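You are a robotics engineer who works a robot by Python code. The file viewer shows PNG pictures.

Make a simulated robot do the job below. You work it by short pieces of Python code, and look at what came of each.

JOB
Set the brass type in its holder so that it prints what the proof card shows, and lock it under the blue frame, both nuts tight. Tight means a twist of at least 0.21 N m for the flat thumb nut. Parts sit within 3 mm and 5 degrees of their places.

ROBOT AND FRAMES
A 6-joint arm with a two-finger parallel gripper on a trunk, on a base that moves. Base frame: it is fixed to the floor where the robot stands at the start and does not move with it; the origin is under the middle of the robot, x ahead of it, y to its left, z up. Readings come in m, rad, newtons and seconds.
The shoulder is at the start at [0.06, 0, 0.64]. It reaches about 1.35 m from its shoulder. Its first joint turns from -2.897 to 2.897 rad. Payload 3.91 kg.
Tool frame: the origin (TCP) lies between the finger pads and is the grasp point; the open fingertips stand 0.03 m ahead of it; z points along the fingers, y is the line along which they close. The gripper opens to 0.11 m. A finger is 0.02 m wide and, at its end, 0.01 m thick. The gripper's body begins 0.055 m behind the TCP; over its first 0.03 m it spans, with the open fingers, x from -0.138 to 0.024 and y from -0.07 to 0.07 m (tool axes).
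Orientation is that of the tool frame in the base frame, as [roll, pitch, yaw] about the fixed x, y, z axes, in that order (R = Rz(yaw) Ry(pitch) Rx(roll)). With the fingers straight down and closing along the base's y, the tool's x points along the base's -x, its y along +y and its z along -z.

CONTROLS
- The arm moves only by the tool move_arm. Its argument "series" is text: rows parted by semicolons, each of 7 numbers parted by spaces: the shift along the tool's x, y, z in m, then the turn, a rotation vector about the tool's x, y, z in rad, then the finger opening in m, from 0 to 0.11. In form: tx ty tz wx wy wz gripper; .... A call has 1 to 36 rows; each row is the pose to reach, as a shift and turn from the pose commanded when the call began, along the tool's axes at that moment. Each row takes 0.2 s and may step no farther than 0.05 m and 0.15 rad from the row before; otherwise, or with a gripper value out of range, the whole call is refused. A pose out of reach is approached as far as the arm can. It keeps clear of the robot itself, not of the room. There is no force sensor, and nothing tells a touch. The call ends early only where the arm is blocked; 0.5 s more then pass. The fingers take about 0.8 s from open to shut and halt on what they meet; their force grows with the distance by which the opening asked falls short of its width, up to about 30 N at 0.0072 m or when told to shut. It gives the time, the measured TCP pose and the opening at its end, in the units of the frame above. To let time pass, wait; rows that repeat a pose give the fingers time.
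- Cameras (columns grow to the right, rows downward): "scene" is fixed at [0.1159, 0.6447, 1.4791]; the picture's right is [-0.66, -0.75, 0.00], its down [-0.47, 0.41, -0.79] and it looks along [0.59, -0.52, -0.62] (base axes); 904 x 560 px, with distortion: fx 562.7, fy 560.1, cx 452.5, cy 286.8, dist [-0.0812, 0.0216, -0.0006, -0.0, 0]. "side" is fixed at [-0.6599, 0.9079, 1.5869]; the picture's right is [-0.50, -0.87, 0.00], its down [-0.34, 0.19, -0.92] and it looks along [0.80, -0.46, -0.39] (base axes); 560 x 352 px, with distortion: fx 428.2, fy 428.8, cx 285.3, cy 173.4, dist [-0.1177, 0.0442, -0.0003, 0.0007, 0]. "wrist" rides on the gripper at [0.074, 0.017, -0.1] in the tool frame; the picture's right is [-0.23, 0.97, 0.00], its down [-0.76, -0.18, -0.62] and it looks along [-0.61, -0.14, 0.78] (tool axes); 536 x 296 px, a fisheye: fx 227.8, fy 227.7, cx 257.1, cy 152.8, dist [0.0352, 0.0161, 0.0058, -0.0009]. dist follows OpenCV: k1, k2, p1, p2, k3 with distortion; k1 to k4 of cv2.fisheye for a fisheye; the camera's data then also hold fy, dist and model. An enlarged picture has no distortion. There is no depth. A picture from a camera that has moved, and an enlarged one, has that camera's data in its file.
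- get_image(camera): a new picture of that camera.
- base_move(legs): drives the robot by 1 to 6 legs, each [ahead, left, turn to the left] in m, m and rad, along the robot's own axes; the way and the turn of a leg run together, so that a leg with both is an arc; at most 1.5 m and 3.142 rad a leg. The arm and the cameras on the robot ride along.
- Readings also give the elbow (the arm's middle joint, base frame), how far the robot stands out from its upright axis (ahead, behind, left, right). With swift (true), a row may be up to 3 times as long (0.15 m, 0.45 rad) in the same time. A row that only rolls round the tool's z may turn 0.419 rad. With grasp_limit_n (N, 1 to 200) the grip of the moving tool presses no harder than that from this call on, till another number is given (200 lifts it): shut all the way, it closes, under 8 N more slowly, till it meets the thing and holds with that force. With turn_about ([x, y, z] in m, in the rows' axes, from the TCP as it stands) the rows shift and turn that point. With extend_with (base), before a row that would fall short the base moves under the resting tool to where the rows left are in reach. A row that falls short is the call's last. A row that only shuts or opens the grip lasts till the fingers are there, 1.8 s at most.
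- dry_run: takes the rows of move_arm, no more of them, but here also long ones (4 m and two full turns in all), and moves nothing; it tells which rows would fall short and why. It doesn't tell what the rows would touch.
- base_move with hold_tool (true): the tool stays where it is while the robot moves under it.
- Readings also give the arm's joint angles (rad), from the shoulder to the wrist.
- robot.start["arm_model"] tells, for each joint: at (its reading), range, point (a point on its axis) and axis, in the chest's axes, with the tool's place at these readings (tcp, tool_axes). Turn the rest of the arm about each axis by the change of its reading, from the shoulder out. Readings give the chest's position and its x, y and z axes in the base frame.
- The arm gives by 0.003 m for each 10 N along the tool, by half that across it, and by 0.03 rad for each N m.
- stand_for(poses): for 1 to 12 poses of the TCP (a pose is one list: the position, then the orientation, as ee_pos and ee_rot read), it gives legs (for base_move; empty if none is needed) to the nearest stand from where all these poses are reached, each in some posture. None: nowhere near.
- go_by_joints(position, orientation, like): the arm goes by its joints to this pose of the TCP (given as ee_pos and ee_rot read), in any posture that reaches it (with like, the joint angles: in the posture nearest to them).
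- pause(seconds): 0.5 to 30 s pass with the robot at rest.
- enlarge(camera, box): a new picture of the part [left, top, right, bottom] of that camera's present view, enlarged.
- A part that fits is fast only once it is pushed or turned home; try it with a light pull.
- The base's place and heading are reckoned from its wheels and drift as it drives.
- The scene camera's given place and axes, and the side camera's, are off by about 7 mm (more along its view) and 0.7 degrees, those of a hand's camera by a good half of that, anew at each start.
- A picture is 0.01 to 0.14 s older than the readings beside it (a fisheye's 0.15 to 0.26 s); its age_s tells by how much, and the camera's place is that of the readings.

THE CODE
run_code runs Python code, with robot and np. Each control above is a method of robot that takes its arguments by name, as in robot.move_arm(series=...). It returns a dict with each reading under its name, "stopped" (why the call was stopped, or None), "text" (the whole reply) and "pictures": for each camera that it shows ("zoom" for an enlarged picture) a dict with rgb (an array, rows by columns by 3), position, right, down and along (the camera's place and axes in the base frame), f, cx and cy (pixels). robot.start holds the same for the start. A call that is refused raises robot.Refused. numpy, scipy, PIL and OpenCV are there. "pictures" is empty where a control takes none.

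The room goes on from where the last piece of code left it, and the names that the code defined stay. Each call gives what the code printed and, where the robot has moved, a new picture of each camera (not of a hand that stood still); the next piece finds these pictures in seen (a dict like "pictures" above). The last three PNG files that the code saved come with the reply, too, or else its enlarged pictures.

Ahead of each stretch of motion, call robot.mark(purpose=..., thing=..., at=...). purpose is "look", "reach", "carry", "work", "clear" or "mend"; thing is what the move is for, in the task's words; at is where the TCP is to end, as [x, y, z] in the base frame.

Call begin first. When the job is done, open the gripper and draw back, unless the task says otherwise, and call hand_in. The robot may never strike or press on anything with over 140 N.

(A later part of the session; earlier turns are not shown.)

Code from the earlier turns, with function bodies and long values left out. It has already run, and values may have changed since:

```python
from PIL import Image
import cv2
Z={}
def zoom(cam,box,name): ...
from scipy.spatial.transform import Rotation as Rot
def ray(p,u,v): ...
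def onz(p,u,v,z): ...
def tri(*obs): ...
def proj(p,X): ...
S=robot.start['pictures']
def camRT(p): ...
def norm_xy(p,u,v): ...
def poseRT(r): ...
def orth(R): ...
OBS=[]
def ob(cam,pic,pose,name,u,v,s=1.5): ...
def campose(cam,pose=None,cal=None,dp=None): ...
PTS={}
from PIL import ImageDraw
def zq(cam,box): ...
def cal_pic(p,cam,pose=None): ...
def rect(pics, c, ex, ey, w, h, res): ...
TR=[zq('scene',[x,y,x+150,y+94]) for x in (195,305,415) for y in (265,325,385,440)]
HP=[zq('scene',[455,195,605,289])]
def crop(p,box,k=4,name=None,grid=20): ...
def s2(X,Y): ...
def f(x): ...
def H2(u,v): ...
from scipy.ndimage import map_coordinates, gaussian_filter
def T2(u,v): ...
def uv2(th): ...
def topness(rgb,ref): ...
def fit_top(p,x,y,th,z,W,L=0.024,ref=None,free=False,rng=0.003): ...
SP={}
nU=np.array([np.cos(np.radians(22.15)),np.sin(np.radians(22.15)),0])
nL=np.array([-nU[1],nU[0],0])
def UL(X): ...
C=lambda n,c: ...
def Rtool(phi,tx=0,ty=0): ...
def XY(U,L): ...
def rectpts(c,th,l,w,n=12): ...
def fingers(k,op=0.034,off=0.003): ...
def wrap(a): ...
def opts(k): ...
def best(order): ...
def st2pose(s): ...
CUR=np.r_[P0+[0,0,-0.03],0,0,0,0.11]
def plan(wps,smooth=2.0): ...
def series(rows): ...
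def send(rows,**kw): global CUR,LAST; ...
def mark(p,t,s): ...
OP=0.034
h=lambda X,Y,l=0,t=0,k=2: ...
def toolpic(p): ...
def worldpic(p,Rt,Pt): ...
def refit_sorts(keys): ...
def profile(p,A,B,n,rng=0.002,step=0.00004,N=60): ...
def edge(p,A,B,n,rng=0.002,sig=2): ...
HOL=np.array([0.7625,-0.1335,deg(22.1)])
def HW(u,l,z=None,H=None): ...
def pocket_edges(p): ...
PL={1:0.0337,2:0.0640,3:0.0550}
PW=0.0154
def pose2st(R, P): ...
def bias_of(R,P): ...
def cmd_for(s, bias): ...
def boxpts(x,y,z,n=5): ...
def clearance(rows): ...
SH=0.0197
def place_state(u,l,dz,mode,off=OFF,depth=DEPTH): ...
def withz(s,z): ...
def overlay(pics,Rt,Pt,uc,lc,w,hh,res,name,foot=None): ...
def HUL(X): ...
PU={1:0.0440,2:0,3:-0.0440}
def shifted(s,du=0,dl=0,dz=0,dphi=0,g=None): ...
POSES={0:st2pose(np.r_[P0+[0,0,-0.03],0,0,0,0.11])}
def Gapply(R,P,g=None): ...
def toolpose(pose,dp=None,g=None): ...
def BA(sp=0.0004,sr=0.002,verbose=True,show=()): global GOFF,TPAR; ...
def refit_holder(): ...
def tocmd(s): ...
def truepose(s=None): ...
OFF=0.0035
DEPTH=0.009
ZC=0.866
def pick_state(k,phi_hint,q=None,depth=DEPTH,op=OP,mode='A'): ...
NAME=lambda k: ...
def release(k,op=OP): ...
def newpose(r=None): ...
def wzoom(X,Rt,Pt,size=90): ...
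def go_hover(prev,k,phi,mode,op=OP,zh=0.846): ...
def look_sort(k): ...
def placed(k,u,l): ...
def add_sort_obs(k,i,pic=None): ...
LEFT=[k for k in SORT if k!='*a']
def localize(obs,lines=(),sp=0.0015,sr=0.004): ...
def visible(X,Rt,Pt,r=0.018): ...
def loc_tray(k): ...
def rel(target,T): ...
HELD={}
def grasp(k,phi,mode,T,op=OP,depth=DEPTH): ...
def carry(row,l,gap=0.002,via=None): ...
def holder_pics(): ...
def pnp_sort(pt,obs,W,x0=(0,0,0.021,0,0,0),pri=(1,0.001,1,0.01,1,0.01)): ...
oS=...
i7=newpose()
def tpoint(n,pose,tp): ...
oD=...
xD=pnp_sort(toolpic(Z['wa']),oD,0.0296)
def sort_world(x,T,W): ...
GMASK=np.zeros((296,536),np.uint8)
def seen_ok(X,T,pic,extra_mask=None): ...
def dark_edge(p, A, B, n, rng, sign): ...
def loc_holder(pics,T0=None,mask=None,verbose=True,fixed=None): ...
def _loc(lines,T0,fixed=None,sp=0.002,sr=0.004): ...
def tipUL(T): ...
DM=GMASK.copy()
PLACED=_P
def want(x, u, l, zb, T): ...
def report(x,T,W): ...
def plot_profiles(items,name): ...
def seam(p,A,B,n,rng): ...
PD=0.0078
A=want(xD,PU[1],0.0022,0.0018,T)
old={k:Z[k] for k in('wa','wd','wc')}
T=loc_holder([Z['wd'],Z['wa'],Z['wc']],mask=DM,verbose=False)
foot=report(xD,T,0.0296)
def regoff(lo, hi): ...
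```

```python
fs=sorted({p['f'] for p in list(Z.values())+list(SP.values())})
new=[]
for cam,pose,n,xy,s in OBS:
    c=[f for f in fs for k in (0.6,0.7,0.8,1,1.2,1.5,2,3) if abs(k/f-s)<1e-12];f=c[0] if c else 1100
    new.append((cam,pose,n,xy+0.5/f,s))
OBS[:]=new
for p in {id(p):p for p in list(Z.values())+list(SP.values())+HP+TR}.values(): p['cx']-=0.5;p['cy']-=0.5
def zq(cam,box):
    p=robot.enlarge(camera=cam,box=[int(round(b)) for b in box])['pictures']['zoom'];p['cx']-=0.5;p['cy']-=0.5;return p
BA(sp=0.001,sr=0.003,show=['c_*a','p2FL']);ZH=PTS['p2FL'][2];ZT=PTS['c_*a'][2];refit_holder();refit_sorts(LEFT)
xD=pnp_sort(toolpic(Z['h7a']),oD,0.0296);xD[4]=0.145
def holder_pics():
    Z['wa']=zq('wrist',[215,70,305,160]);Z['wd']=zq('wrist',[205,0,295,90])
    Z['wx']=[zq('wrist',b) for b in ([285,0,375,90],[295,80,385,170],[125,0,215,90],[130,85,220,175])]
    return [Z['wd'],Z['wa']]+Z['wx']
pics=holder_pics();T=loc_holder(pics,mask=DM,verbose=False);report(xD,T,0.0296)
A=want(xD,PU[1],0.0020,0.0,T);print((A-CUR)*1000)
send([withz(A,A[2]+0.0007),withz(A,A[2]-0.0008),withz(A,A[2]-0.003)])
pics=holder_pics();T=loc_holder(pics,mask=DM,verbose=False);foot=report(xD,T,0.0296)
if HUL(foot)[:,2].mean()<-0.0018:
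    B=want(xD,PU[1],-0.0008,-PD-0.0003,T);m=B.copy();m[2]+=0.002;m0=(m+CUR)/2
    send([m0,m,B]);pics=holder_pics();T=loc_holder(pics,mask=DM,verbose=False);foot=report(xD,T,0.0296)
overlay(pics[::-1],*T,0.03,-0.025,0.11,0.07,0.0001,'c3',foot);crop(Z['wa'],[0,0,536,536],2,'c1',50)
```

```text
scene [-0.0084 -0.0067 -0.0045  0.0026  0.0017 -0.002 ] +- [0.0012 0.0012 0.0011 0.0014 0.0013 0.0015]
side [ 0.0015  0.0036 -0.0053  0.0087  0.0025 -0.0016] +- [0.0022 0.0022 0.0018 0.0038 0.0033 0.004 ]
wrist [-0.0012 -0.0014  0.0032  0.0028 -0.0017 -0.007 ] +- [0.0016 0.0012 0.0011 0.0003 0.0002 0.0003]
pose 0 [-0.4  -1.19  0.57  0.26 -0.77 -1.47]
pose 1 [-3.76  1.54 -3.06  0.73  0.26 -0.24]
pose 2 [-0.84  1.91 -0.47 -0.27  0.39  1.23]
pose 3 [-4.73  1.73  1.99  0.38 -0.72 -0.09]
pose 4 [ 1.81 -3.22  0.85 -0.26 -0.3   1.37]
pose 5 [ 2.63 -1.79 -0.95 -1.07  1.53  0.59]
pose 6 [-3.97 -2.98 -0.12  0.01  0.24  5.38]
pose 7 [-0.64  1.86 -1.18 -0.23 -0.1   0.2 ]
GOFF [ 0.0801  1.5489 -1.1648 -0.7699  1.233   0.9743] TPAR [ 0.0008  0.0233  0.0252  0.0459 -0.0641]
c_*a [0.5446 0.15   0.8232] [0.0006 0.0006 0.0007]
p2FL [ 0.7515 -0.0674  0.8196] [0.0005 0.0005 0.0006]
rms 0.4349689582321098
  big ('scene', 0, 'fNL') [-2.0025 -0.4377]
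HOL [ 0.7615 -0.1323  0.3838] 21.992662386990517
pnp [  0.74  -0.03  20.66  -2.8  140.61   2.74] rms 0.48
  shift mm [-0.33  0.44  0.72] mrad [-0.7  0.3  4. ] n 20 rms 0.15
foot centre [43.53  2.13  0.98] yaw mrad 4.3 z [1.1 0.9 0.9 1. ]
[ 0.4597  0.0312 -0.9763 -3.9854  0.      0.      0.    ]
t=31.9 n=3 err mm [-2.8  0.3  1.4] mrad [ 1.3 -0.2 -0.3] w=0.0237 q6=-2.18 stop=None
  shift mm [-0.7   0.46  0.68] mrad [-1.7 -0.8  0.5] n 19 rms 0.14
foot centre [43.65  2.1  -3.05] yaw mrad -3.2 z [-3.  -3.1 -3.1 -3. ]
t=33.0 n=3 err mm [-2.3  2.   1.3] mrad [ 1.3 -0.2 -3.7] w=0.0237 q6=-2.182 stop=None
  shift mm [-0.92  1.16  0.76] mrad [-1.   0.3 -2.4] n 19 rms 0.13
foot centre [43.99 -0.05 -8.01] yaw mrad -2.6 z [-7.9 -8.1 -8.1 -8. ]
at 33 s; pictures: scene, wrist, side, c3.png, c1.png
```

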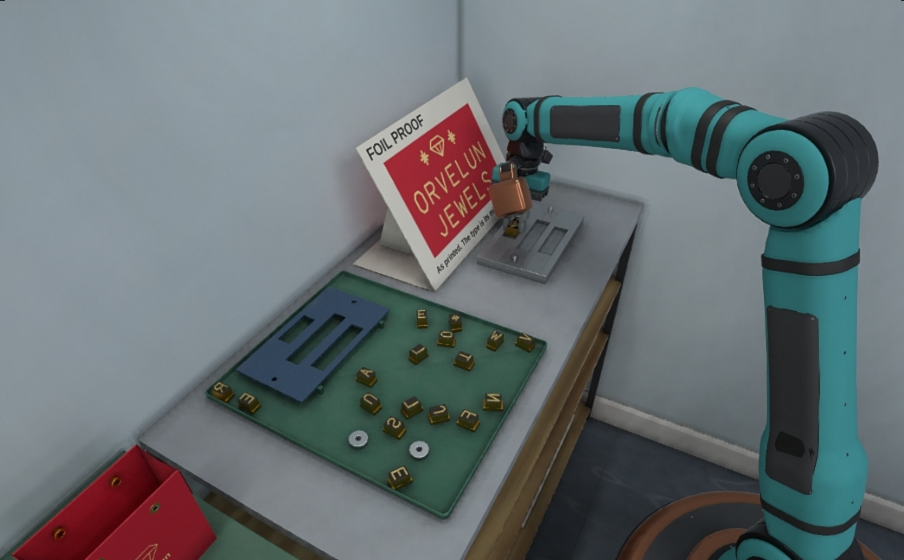

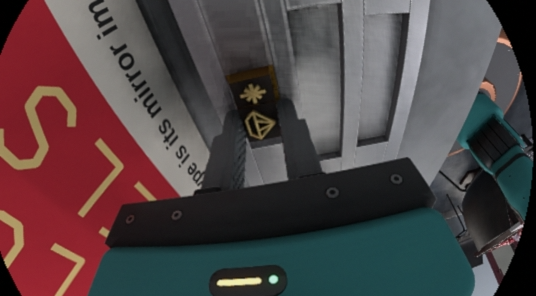

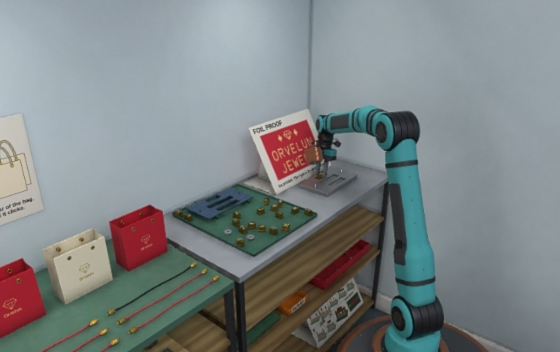

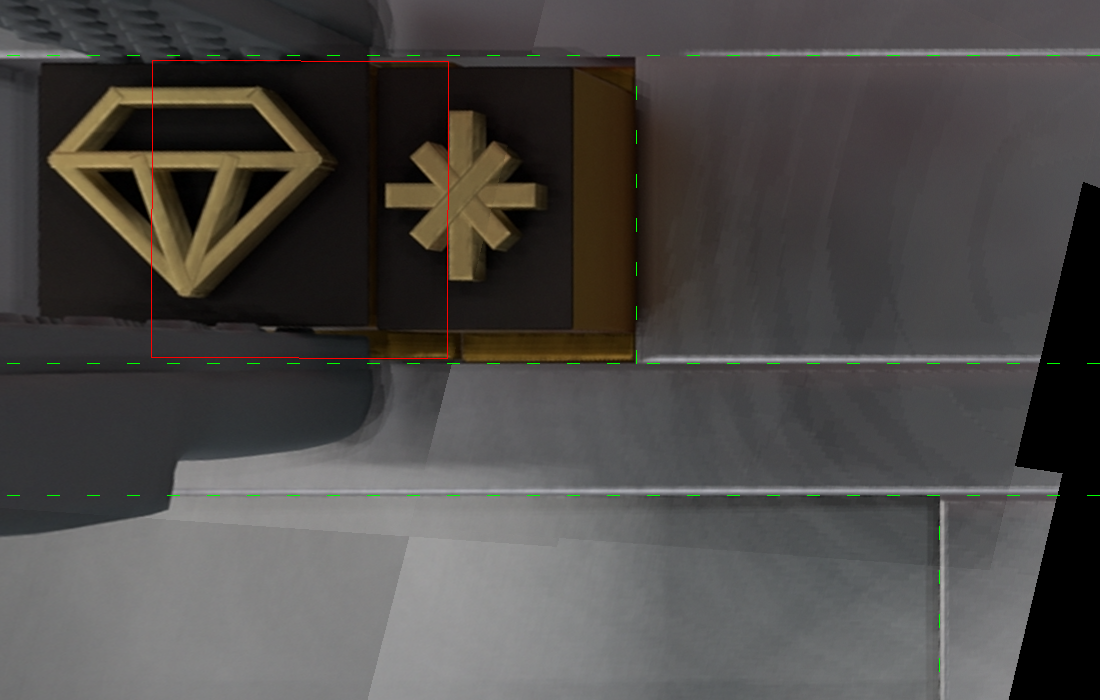

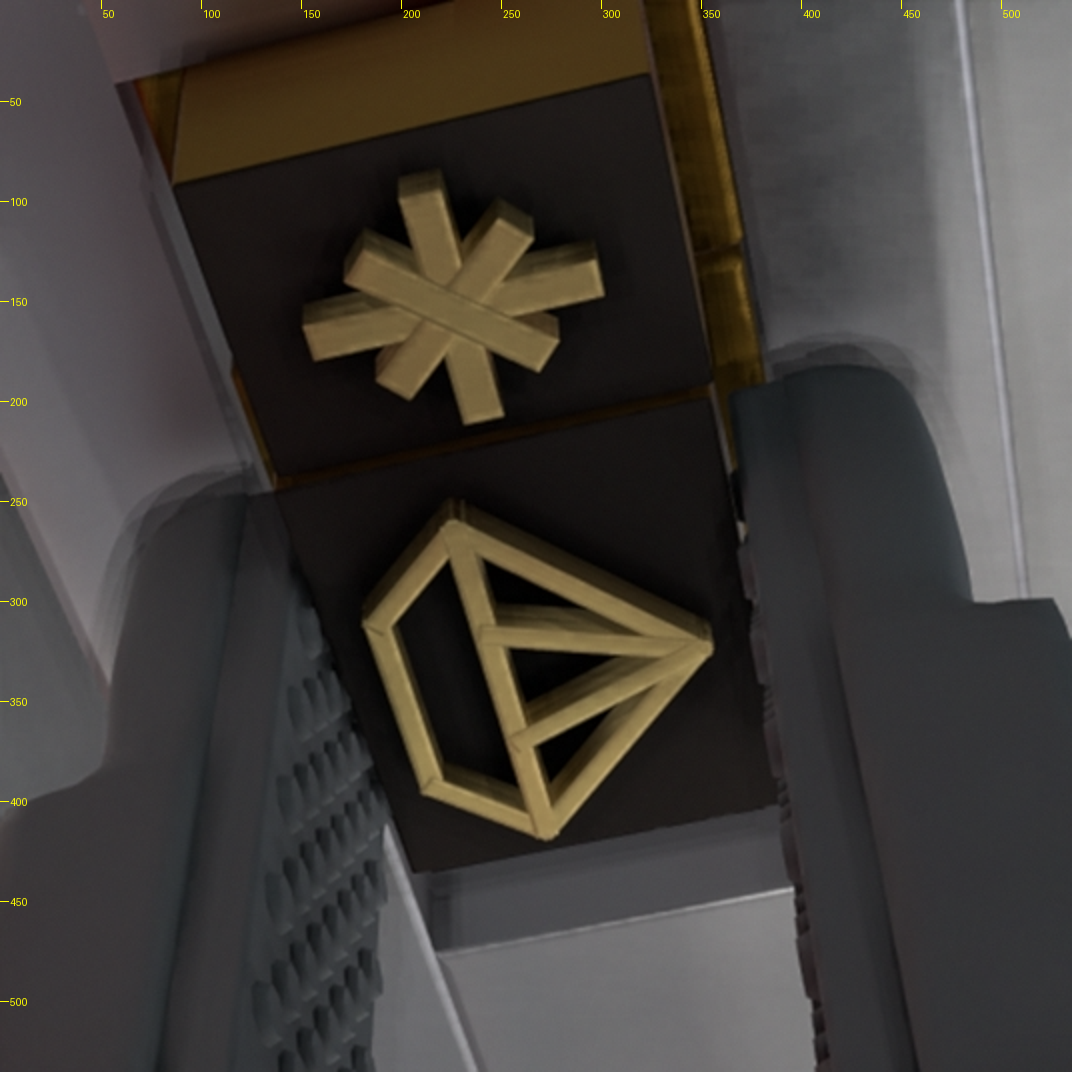

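```python
PLACED={'*a':(1,-0.0247,0.018),'D':(1,-0.0007,0.030)}
ex,ey,ez=np.eye(3)
def inhand(p=None,z=None,W=0.0176,x0=None):
    p=toolpic(p or zq('wrist',[215,70,305,160]));Z['ih']=p
    z=0.03-HELD['depth'] if z is None else z
    x=(-OFF if HELD['mode']=='A' else OFF) if x0 is None else x0
    def prof(xe,zz,y0,y1,rng): return profile(p,np.array([xe,y0,zz]),np.array([xe,y1,zz]),ex,rng,0.00004)
    # near top edge: brass side (low blue share) against the dark face
    o=[]
    for y0,y1 in((-0.0112,-0.0104),(0.0100,0.0108)):
        s,v=prof(x+W/2,z,y0,y1,0.004);c=(v[:,2]+3)/(v.sum(1)+9);g=-gaussian_filter(c,3,order=1);o.append(x+s[np.argmax(g[3:-3])+3])
    x=np.mean(o);far=[]
    for y0,y1 in((-0.0108,-0.0102),(0.0102,0.0108)):
        far.append(edge(p,np.array([x-W/2,y0,z]),np.array([x-W/2,y1,z]),ex,0.0012)[0])
    sh=edge(p,np.array([x+W/2,-0.008,z+0.0123]),np.array([x+W/2,0.008,z+0.0123]),ex,0.001)[0]
    bt=edge(p,np.array([x+W/2,-0.008,z+0.0195]),np.array([x+W/2,0.008,z+0.0195]),ex,0.001)[0]
    print('  in hand x',(np.array(o)*1000).round(2),'far',(np.array(far)*1000).round(2),'shoulder,bottom',round(sh*1000,2),round(bt*1000,2))
    return np.array([x,0.0001,z,0,0,0.003])
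HELD.update(mode='A',depth=0.009);inhand(Z['h3a']);HELD.update(mode='B')
def carry(row,l,gap=0.006,zb=0.0045):
    k,mode=HELD['k'],HELD['mode'];HELD.update(row=row,l=l);x=HELD['x']
    Hv=tocmd(place_state(PU[row],l+gap,zb,mode,off=-x[0] if mode=='A' else x[0],depth=0.03-x[2]))
    A=withz(CUR,ZC);B=withz(Hv,ZC);A[4:6]=B[4:6] if abs(A[4])<0.03 else A[4:6]
    for du in (0,0.02,0.04,0.06,0.08,0.1,0.13):
        M=(A+B)/2;M[:3]-=nU*du
        wp=[(A,0.022)]+([(M,0.045)] if du else [])+[(B,0.045),(withz(Hv,0.850),0.014),(Hv,0.008)]
        rows=plan(wp,2);c=clearance(rows)
        if c['card']>=15: break
    print(len(rows),du,c);assert c['card']>=15
    mark('carry',NAME(k),withz(Hv,Hv[2]-zb-PD));send(rows)
def fetch(prev,k,phi,mode,row,l,op=OP,depth=DEPTH):
    go_hover(prev,k,phi,mode,op);T=loc_tray(k);grasp(k,phi,mode,T,op,depth);HELD['x']=inhand();carry(row,l)
def look(show=True):
    pics=holder_pics();T=loc_holder(pics,verbose=False);foot=report(HELD['x'],T,0.0176)
    if show:
        sg=1 if HELD['mode']=='A' else -1
        overlay(pics[::-1],*T,PU[HELD['row']]-0.012*-sg,HELD['l']+sg*0.025,0.11,0.07,0.0001,'c3',foot)
    return T,foot
fetch('D','*b',62,'B',1,0.024)
T,foot=look();Z['sb']=zq('scene',[455,180,605,274])
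crop(Z['wa'],[0,0,536,536],2,'c1',50)
im=crop(Z['sb'],[220,150,460,380],4,None,50);d=ImageDraw.Draw(im);ps=cal_pic(Z['sb'],'scene')
for P in sort_world(HELD['x'],T,0.0176):
    for q in (proj(ps,P)-[220,150]+.5)*4: d.ellipse([q[0]-2,q[1]-2,q[0]+2,q[1]+2],fill=(0,255,0))
im.save('c2.png')
```

```text
in hand x [-2.9 -2.9] far [0.05 0.08] shoulder,bottom 0.45 0.12
t=33.5 n=1 err mm [-2.6  0.6  1. ] mrad [4.4 0.1 4.1] w=0.0335 q6=-2.19 stop=None
13 {'card': 35, 'back': 184, 'right': 156}
t=37.0 n=13 err mm [-2.3  2.1  1.1] mrad [ 2.1  1.1 -0.7] w=0.0335 q6=-0.81 stop=None
  *b [ 0.5 -0.8  1.4] 0.73;  T [ 0.8 -0.9  1.3] 0.68;  loc mrad/mm [ 1.08 -0.24  0.48 -0.65  0.56  0.38] res [-0.   0.1  0.1 -0.1]
t=39.3 n=7 err mm [-1.4  1.9  0.5] mrad [ 0.4  2.1 -0.2] w=0.0237 q6=-0.812 stop=None
  in hand x [3.22 3.22] far [-0.36 -0.36] shoulder,bottom 0.35 -0.01
14 0 {'card': 40, 'back': 184, 'right': 210}
t=42.9 n=14 err mm [-1.4  1.6  1.9] mrad [-2.2  4.5 -1.2] w=0.0237 q6=-2.07 stop=None
  shift mm [-0.34 -0.37  1.14] mrad [-0.6  1.9  0.4] n 10 rms 0.16
foot centre [43.37 29.78  5.64] yaw mrad -2.6 z [5.7 5.6 5.6 5.7]
at 43 s; pictures: scene, wrist, side, c3.png, c1.png, c2.png
```

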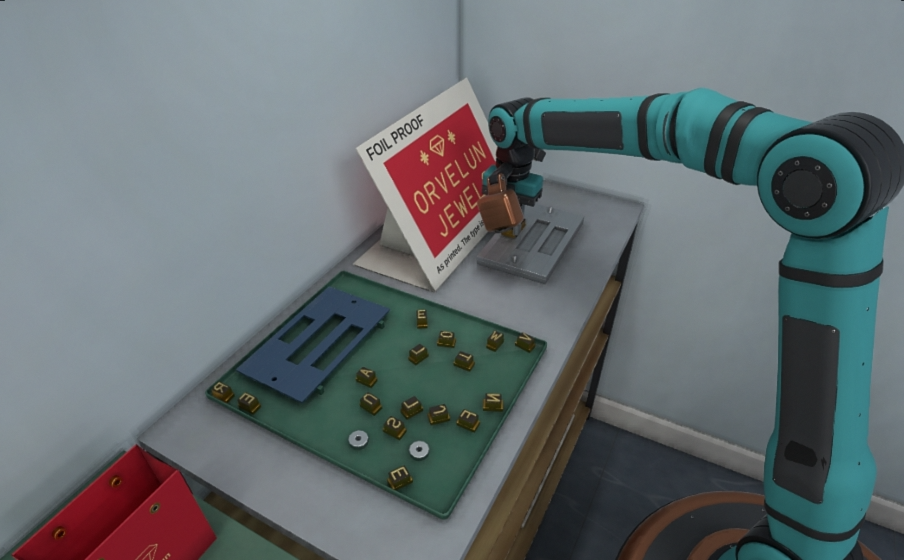

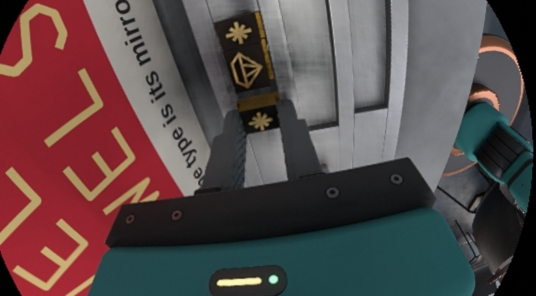

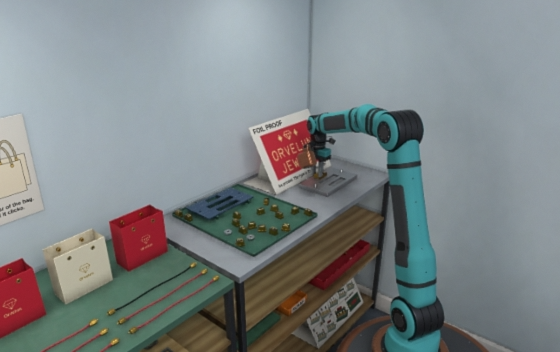

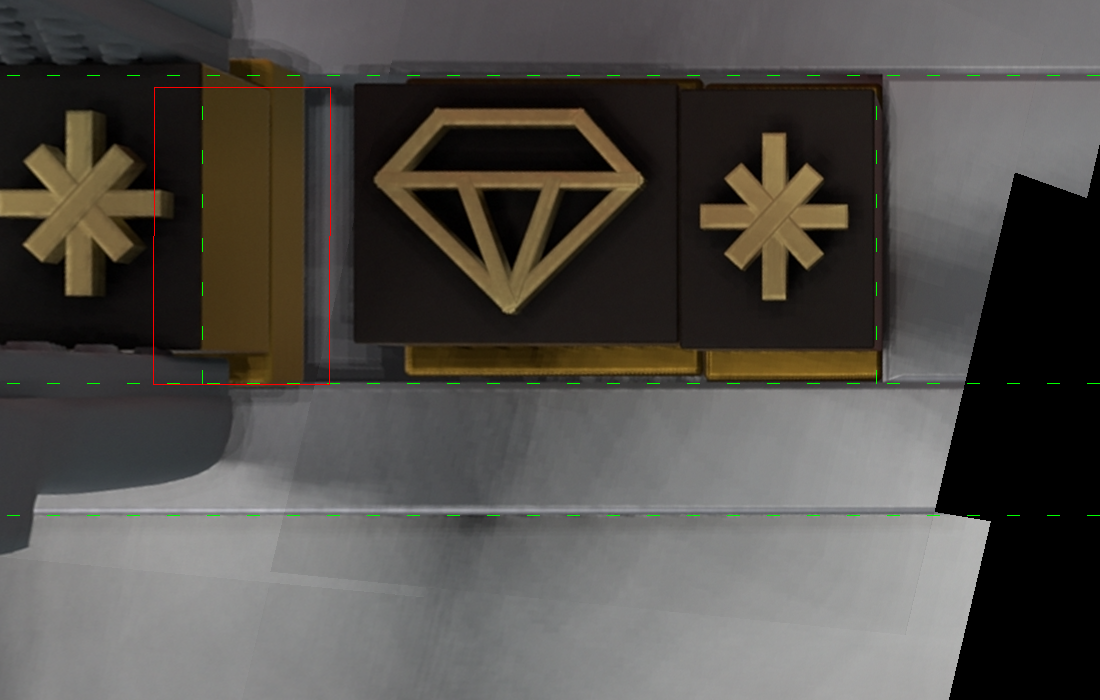

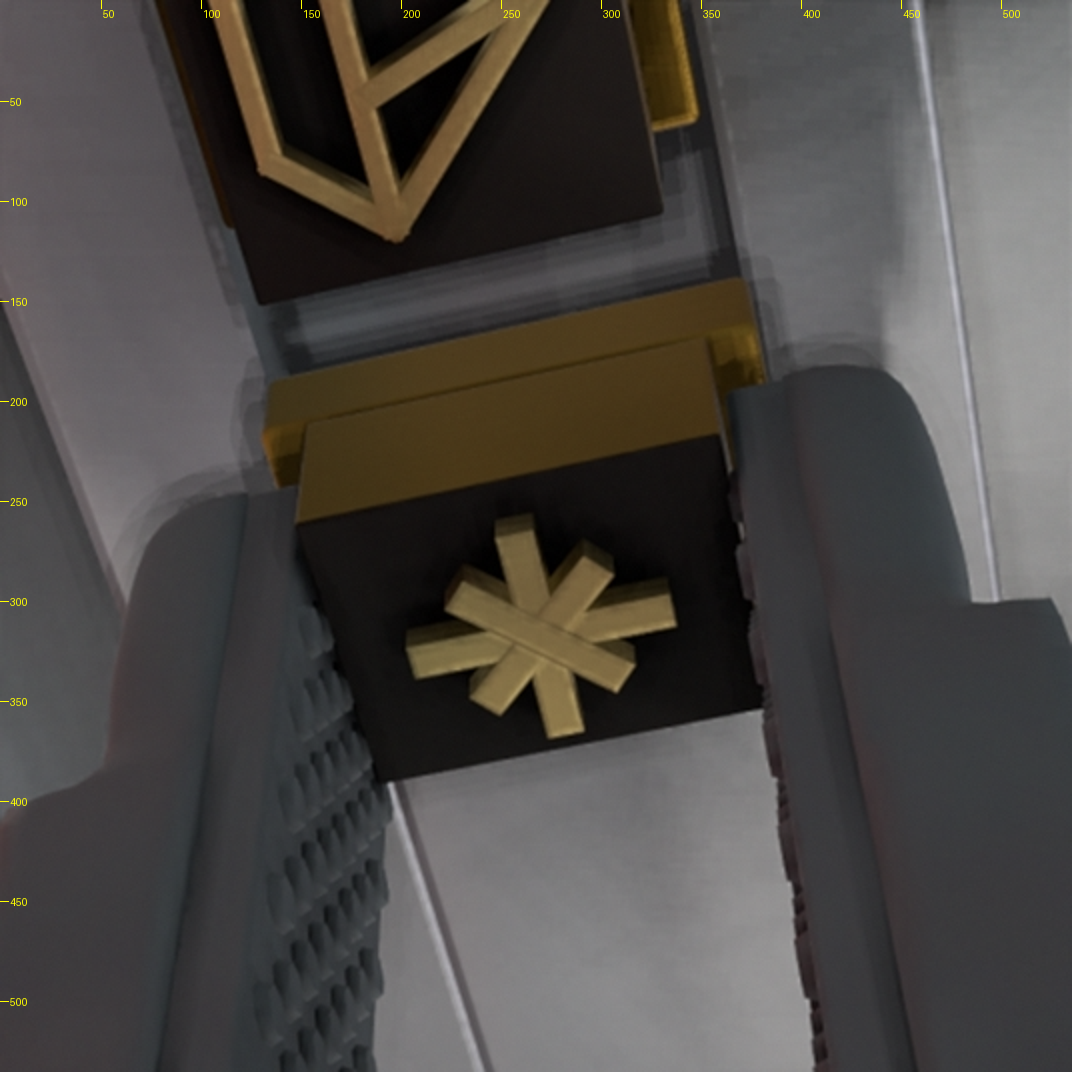

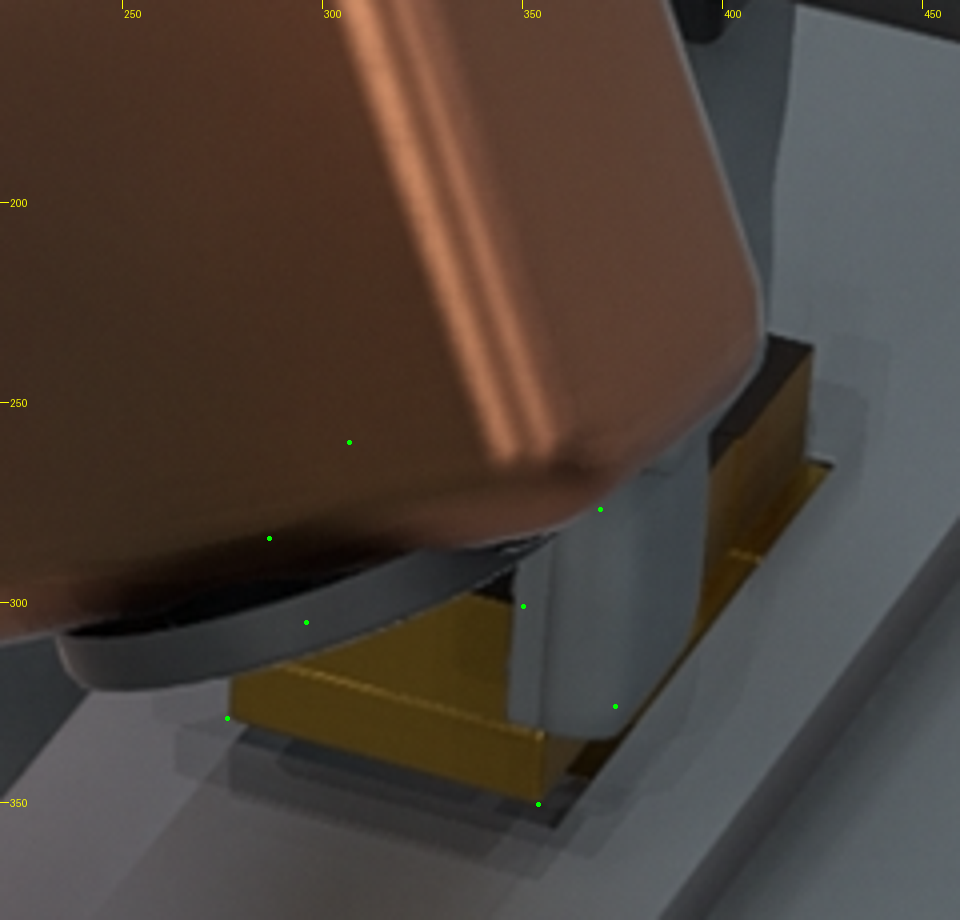

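```python
oB=[((1,-1,'t'),h(296,524)),((1,1,'t'),h(719,435)),((-1,-1,'t'),h(378,784)),((1,-1,'m'),h(308,421)),((1,1,'m'),h(707,338)),((1,-1,'f'),h(262,430)),((1,1,'f'),h(753,323)),((1,-1,'b'),h(269,379)),((1,1,'b'),h(744,277))]
pnp_sort(toolpic(Z['wa']),oB,0.0176);pnp_sort(toolpic(Z['h3a']),oS,0.0176)
pics=holder_pics();T=loc_holder(pics)
im=Image.fromarray(seen['wrist']['rgb']);m=Image.fromarray((GMASK*80).astype(np.uint8));im.paste((255,0,0),mask=m);im.resize((1072,592)).save('c1.png')
Image.fromarray(np.hstack([p['rgb'] for p in Z['wx'][:2]])).save('c2.png')
```

```text
pnp [ 3.22  0.02 20.89 -0.25  0.45  4.34] rms 0.82
pnp [ -2.71   0.32  21.06   3.9  -14.19   2.48] rms 0.65
[('t', (-16, -13, 0), np.float64(-0.2)), ('b', (-15, -13, -8), np.float64(0.15)), ('t', (-16, 7, 0), np.float64(-0.2)), ('b', (-15, 7, -8), np.float64(0.15)), ('t', (-16, 27, 0), np.float64(-0.2)), ('b', (-15, 27, -8), np.float64(0.15)), ('t', (-16, 47, 0), np.float64(-0.2)), ('b', (-15, 47, -8), np.float64(0.15)), ('t', (-44, 55, 0), np.float64(0.0)), ('b', (-59, 36, -8), np.float64(0.15))]
  shift mm [-0.34 -0.37  1.14] mrad [-0.6  1.9  0.4] n 10 rms 0.16
at 43 s; pictures: c1.png, c2.png
```

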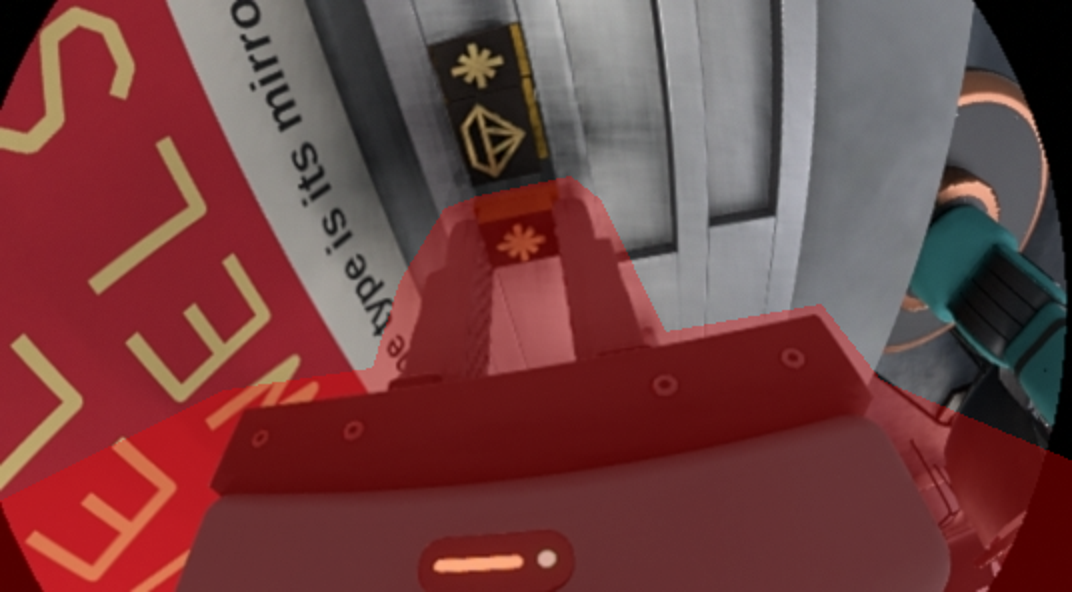

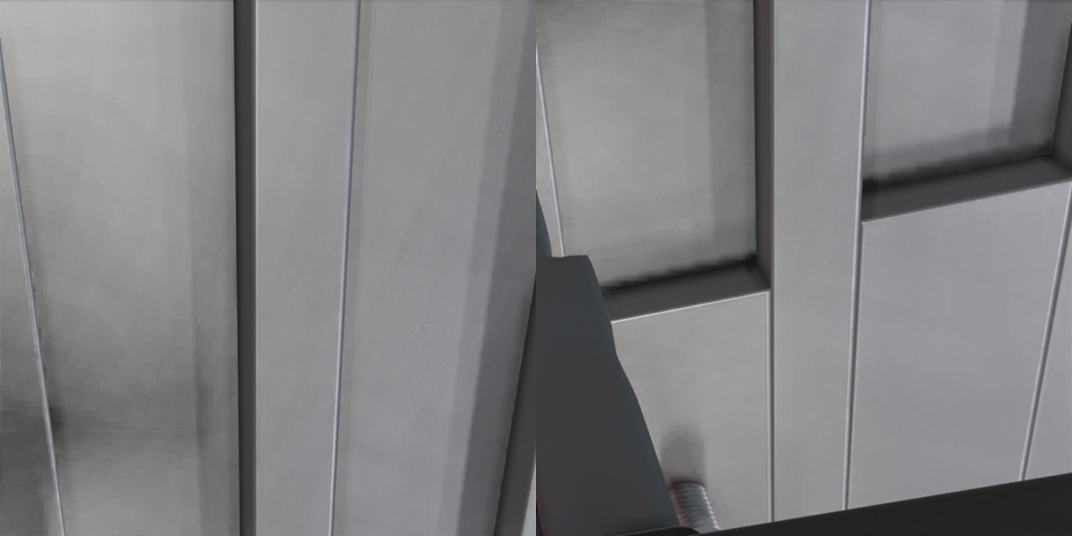

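```python
import inspect
def loc_holder(pics,T0=None,mask=None,verbose=False):
    T00=T0 or truepose();T=T00;a,b=uv2(HOL[2])
    for it,rng in enumerate((0.003,0.0012,0.0008)):
        lines=[];info=[];cam=HUL(worldpic(S['wrist'],*T)['position'])[0]
        def add(kind,A,B,n,sg,sign=0):
            X=A+(B-A)*np.linspace(0,1,5)[:,None];X=np.vstack([X+n*0.002,X-n*0.002])
            for p in pics:
                if seen_ok(X,T,p,mask).all():
                    pw=worldpic(p,*T);d,c=seam(pw,A,B,n,rng) if kind=='s' else dark_edge(pw,A,B,n,rng,sign)
                    if c>8:
                        M=(A+B)/2;lines.append((norm_xy(p,*proj(pw,M+n*d)[0]),M,n,sg));info.append((kind,tuple((HUL(M)[0]*1000).round().astype(int).tolist()),round(float(d*1000),2)))
                    return
        for k in (1,2,3):
            for s in (1,-1):
                u=PU[k]+s*PW
                for e in (1,-1):
                    for l0 in np.arange(PL[k]+0.003,0.108,0.012):
                        if abs(u)<0.02 and l0>0.085: continue
                        add('s',HW(u,e*l0),HW(u,e*(l0+0.009)),a,0.00025)
                for l0 in np.arange(-PL[k]+0.004,PL[k]-0.012,0.018):
                    if (u-cam[0])*s>0.022:
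                        add('t',HW(u+s*0.0004,l0),HW(u+s*0.0004,l0+0.01),a,0.0004,s)
                        add('b',HW(u,l0,ZH-PD),HW(u,l0+0.01,ZH-PD),a,0.0003,-s)
                    elif s==1 and u<cam[0]: add('s',HW(u,l0),HW(u,l0+0.01),a,0.0003)
                l=s*PL[k]
                for u0 in (-0.011,0.001):
                    if (l-cam[1])*s>0.03: add('t',HW(PU[k]+u0,l+s*0.0001),HW(PU[k]+u0+.01,l+s*0.0001),b,0.0004,s)
                    else: add('s',HW(PU[k]+u0,l+s*0.0003),HW(PU[k]+u0+.01,l+s*0.0003),b,0.0004)
        T=_loc(lines,T00)
    if verbose: print(info)
    print('  shift mm',((T[1]-T00[1])*1000).round(2),'mrad',(Rot.from_matrix(T[0]@T00[0].T).as_rotvec()*1000).round(1),'n',len(lines),'rms',np.round(np.std([i[2] for i in info]),2))
    return T
GMASK[:]=0
cv2.fillPoly(GMASK,[np.array([(0,296),(0,250),(112,197),(186,186),(202,140),(222,107),(236,100),(280,90),(297,98),(328,168),(410,155),(440,190),(536,230),(536,296)])],1)
def holder_pics():
    Z['wa']=zq('wrist',[215,70,305,160]);Z['wd']=zq('wrist',[205,0,295,90])
    Z['wx']=[zq('wrist',b) for b in ([280,0,370,90],[295,80,385,170],[130,0,220,90],[130,85,220,175],[345,20,435,110])]
    return [Z['wd'],Z['wa']]+Z['wx']
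def neighbour(T,k):
    row,l,w=PLACED[k];X=HW(PU[row],l,ZH-PD+SH);pw=worldpic(wzoom(X,*T),*T);q,s=fit_top(pw,X[0],X[1],HOL[2],X[2],w-0.0004,rng=0.0015)
    o=HUL(np.r_[q[:2],0])[0];print('  neighbour',k,(o[:2]*1000).round(2),'deg',round(np.degrees(q[2]-HOL[2]),1),'score',round(s,2));return o[1],s
pics=holder_pics();T=loc_holder(pics,verbose=True);foot=report(HELD['x'],T,0.0176);ln,_=neighbour(T,'D');neighbour(T,'*a')
```

```text
[('s', (59, -41, 0), -0.07), ('s', (15, -1, 0), 0.17), ('s', (15, 17, 0), 0.07), ('t', (-6, 64, 0), 0.05), ('t', (-16, -19, 0), -0.15), ('b', (-15, -19, -8), 0.0), ('t', (-16, -1, 0), -0.15), ('b', (-15, -1, -8), 0.0), ('t', (-16, 17, 0), -0.15), ('b', (-15, 17, -8), 0.0), ('t', (-16, 35, 0), -0.2), ('b', (-15, 35, -8), 0.0), ('t', (-16, 53, 0), -0.2), ('b', (-15, 53, -8), 0.0), ('s', (-29, 26, 0), 0.19), ('s', (-29, 44, 0), 0.14), ('t', (-50, 55, 0), 0.0), ('t', (-38, 55, 0), -0.05), ('t', (-60, -10, 0), 0.0), ('b', (-59, -10, -8), 0.05), ('t', (-60, 8, 0), -0.05), ('b', (-59, 8, -8), 0.05), ('t', (-60, 26, 0), -0.05), ('b', (-59, 26, -8), 0.0), ('t', (-60, 44, 0), -0.05), ('b', (-59, 44, -8), 0.0)]
  shift mm [-0.51 -0.54  1.29] mrad [-0.7  0.4  0.6] n 26 rms 0.1
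foot centre [43.2  29.67  5.79] yaw mrad -2.4 z [5.8 5.8 5.8 5.8]
  neighbour D [44.31 -1.13] deg -0.0 score 0.47
  neighbour *a [ 43.61 -25.44] deg 0.1 score 0.62
at 43 s; pictures: 177_zoom.png, 178_zoom.png, 179_zoom.png
```

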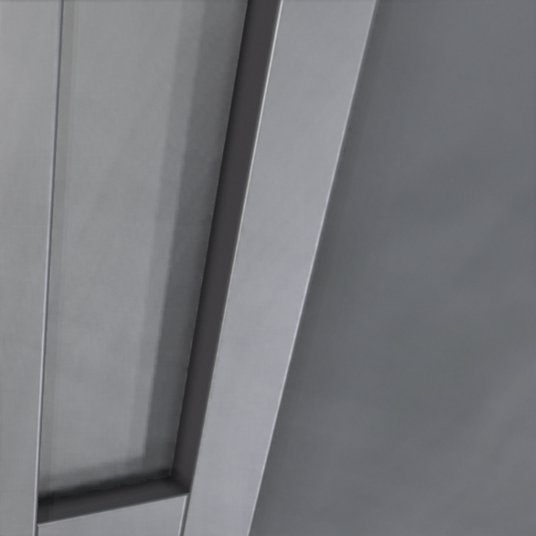

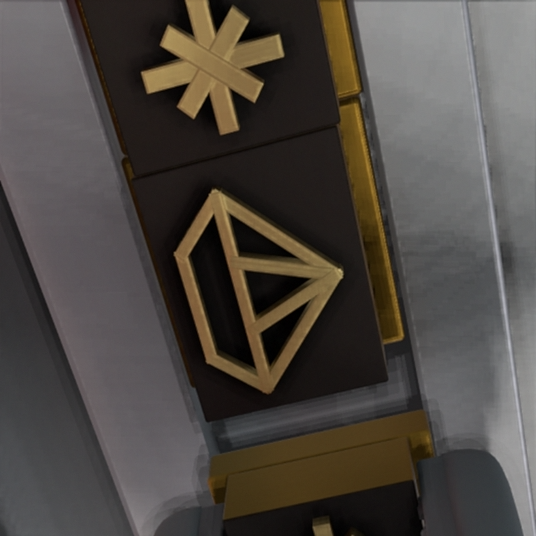

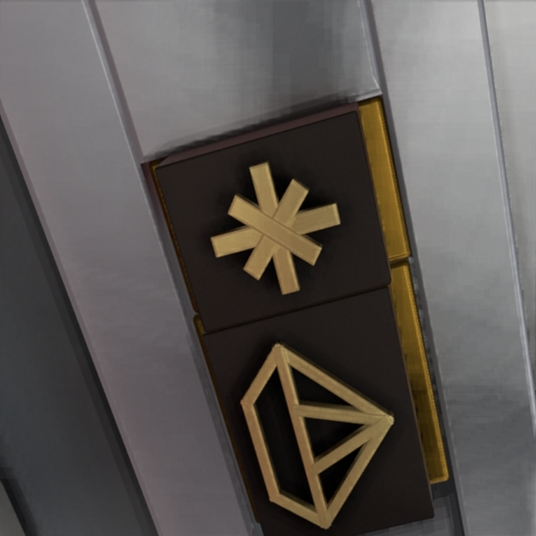

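```python
PL={1:0.0340,2:0.0642,3:0.0552}
def insert(T,l_entry,l_final,nb=None):
    x=HELD['x'];u=PU[HELD['row']]
    A=want(x,u,l_entry,0.0016,T);d=A-CUR
    send([CUR+d*np.array([.5,.5,.3,.5,0,0,0]),CUR+d*np.array([.9,.9,.7,.9,0,0,0]),A])
    pics=holder_pics();T=loc_holder(pics);foot=report(x,T,0.0176)
    if nb:
        ln,s=neighbour(T,nb[0])
        if s>0.4 and abs(ln-PLACED[nb[0]][1])<0.002: l_entry+=ln-nb[1];l_final+=ln-nb[1]
    c=HUL(foot).mean(0);assert abs(c[0]-u)<0.0012 and abs(c[1]-l_entry)<0.0015
    A=want(x,u,l_entry,0,T);B=want(x,u,l_final,-PD-0.0003,T);z=A[2]
    m=(A+B)/2
    send([withz(A,z+0.0008),withz(A,z-0.0006),withz(A,z-0.003),withz(m,z-0.0052),withz(B,z-0.0068),B])
    T,foot=look();c=HUL(foot).mean(0);x2=inhand(Z['wa'],x0=x[0])
    ok=c[2]<-0.0065 and abs(x2[0]-x[0])<0.0005
    PLACED[HELD['k']]=(HELD['row'],c[1],0.018);print('SEATED' if ok else 'CHECK');return ok,T
PLACED['D']=(1,-0.0010,0.030)
insert(T,ln+0.0246,ln+0.0244,('D',ln));crop(Z['wa'],[0,0,536,536],2,'c1',50)
```

```text
t=43.9 n=3 err mm [-1.7  1.4  0.7] mrad [-2.2  4.5 -3.6] w=0.0237 q6=-2.077 stop=None
  shift mm [-0.64  1.16  1.77] mrad [-0.6  0.6 -1. ] n 27 rms 0.13
foot centre [44.48 25.1   2.08] yaw mrad -1.5 z [2.1 2.1 2.1 2.1]
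  neighbour D [44.4  -1.04] deg 0.0 score 0.41
Traceback (most recent call last):
  File "code44", line 19, in <module>
    insert(T,ln+0.0246,ln+0.0244,('D',ln));crop(Z['wa'],[0,0,536,536],2,'c1',50)
    ~~~~~~^^^^^^^^^^^^^^^^^^^^^^^^^^^^^^^^
  File "code44", line 11, in insert
    c=HUL(foot).mean(0);assert abs(c[0]-u)<0.0012 and abs(c[1]-l_entry)<0.0015
                               ^^^^^^^^^^^^^^^^^^^^^^^^^^^^^^^^^^^^^^^^^^^^^^^
AssertionError
at 44 s; pictures: scene, wrist, side, 186_zoom.png, 187_zoom.png, 188_zoom.png
```

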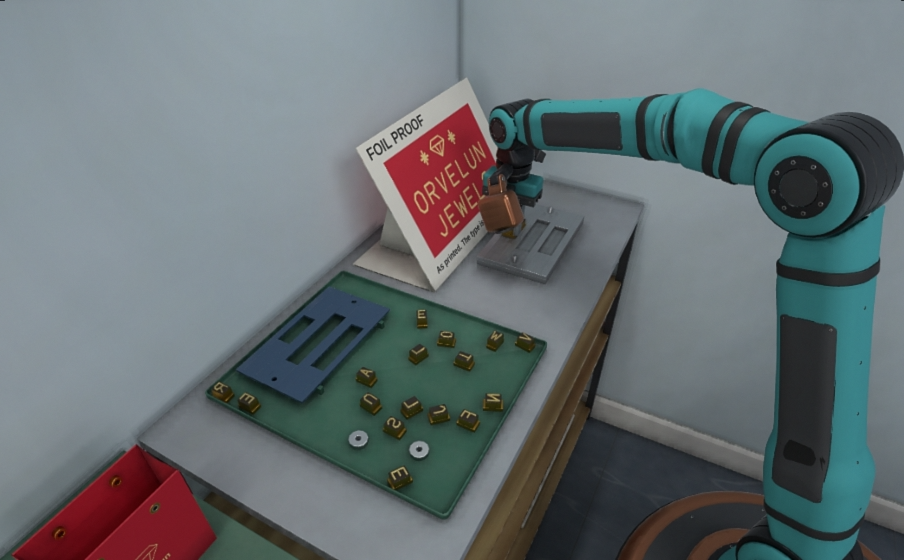

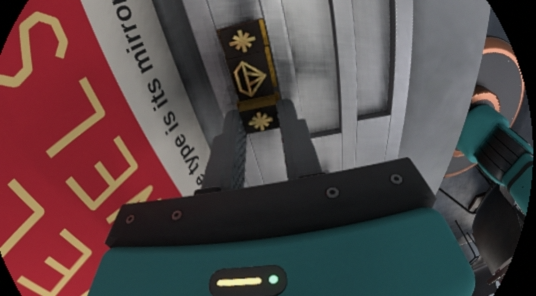

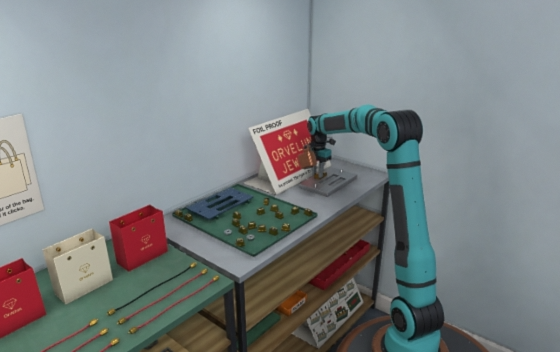

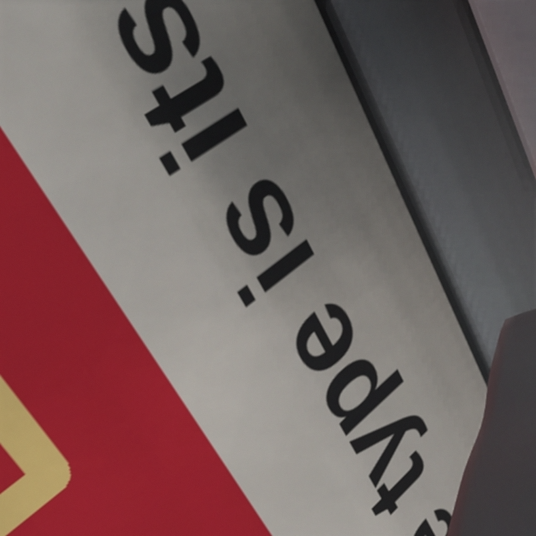

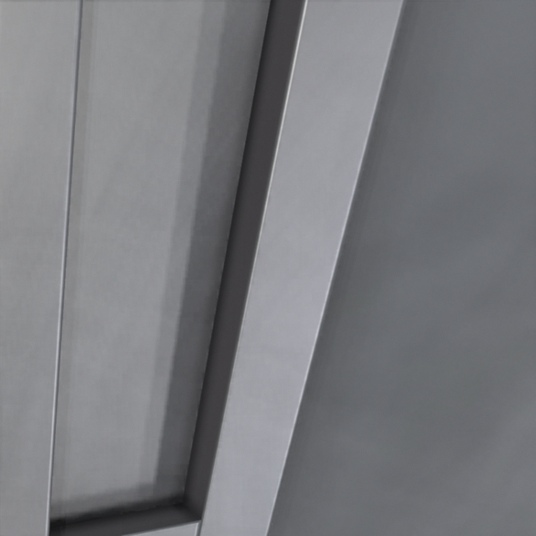

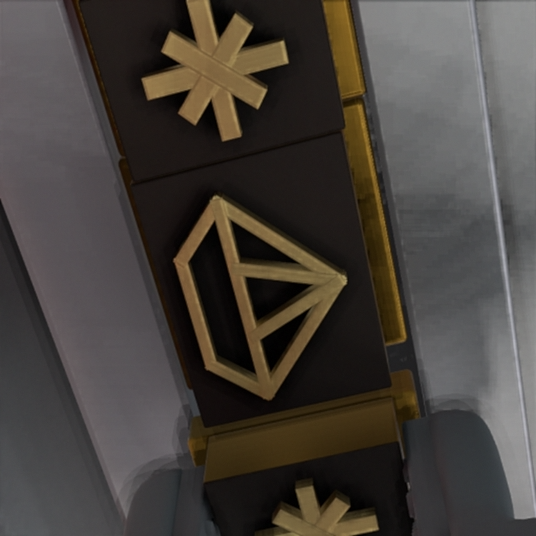

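```python
SHIFTS=[]
def measure(nb=None):
    pics=holder_pics();T=loc_holder(pics);foot=report(HELD['x'],T,0.0176);c=HUL(foot).mean(0)
    SHIFTS.append((HELD['mode'],HELD['row'],c.copy(),T[1]+0.04*T[0][:,2]-(truepose()[1]+0.04*truepose()[0][:,2])))
    dn=0
    if nb and HELD['mode']=='B':
        ln,s=neighbour(T,nb)
        if s>0.33 and abs(ln-PLACED[nb][1])<0.002: dn=ln-PLACED[nb][1]
    return T,c,dn,pics,foot
def insert(nb,l_entry,l_final,tol_l,first=None):
    x=HELD['x'];u=PU[HELD['row']]
    T,c,dn,pics,foot=first or measure(nb)
    for it in range(3):
        if abs(c[0]-u)<0.0005 and abs(c[1]-l_entry-dn)<tol_l: break
        assert abs(c[0]-u)<0.003 and abs(c[1]-l_entry-dn)<0.005
        A=want(x,u,l_entry+dn,max(0.0009,c[2]-0.0013) if c[2]<0.003 else 0.0015,T);send([(CUR+A)/2,A]);T,c,dn,pics,foot=measure(nb)
    else: raise RuntimeError('not aligned')
    A=want(x,u,l_entry+dn if abs(c[1]-l_entry-dn)>tol_l/2 else c[1],0,T);z=A[2]
    send(([withz(A,z+0.0012)] if c[2]>0.002 else [])+[withz(A,z-0.0002),withz(A,z-0.0028)])
    T,c,dn,pics,foot=measure(nb)
    if c[2]>-0.0014:
        show(T,pics,foot);raise RuntimeError('on the rim')
    B=want(x,u,l_final+dn,-PD-0.0003,T);m=(CUR+B)/2
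    send([withz(m,B[2]+0.003),withz(B,B[2]+0.0013),B])
    T,c,dn,pics,foot=measure(nb);show(T,pics,foot);x2=inhand(Z['wa'],x0=x[0])
    ok=c[2]<-0.0062 and abs(x2[0]-x[0])<0.0005
    PLACED[HELD['k']]=(HELD['row'],c[1]-dn,0.018);print('SEATED' if ok else 'CHECK');return ok
def show(T,pics,foot):
    sg=1 if HELD['mode']=='A' else -1
    overlay(pics[::-1],*T,PU[HELD['row']],HELD['l']+sg*0.015,0.10,0.06,0.000125,'c3',foot)
insert('D',0.0235,0.0233,0.0006)
```

```text
shift mm [-0.64  1.16  1.77] mrad [-0.6  0.6 -1. ] n 27 rms 0.13
foot centre [44.48 25.1   2.08] yaw mrad -1.6 z [2.1 2.1 2.1 2.1]
  neighbour D [44.41 -1.04] deg 0.1 score 0.41
t=44.6 n=2 err mm [-1.5  0.9  1.7] mrad [-2.2  4.5 -5.2] w=0.0237 q6=-2.079 stop=None
  shift mm [-1.23  0.95  1.26] mrad [-0.8  0.4 -2.1] n 28 rms 0.14
foot centre [43.37 23.46  0.39] yaw mrad -1.2 z [0.4 0.4 0.4 0.4]
  neighbour D [44.42 -1.11] deg 0.1 score 0.35
t=45.2 n=2 err mm [-2.1  0.7  1.3] mrad [-2.2  4.5 -6.3] w=0.0237 q6=-2.079 stop=None
  shift mm [-1.18  0.37  0.65] mrad [-1.1  0.1 -2.8] n 28 rms 0.14
foot centre [43.82 22.82  0.29] yaw mrad -0.7 z [0.3 0.3 0.3 0.3]
  neighbour D [44.43 -2.35] deg -0.4 score 0.27
t=45.7 n=2 err mm [-1.2  1.   1.1] mrad [-2.2  4.5 -7.1] w=0.0237 q6=-2.079 stop=None
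  shift mm [-0.58  0.02  0.36] mrad [-1.3  0.1 -2.8] n 29 rms 0.14
foot centre [44.41 22.93  0.61] yaw mrad 0.1 z [0.6 0.6 0.6 0.6]
  neighbour D [44.49 -1.93] deg -0.2 score 0.26
Traceback (most recent call last):
  File "code45", line 32, in <module>
    insert('D',0.0235,0.0233,0.0006)
    ~~~~~~^^^^^^^^^^^^^^^^^^^^^^^^^^
  File "code45", line 18, in insert
    else: raise RuntimeError('not aligned')
          ^^^^^^^^^^^^^^^^^^^^^^^^^^^^^^^^^
RuntimeError: not aligned
at 46 s; pictures: scene, wrist, side, 222_zoom.png, 223_zoom.png, 224_zoom.png
```

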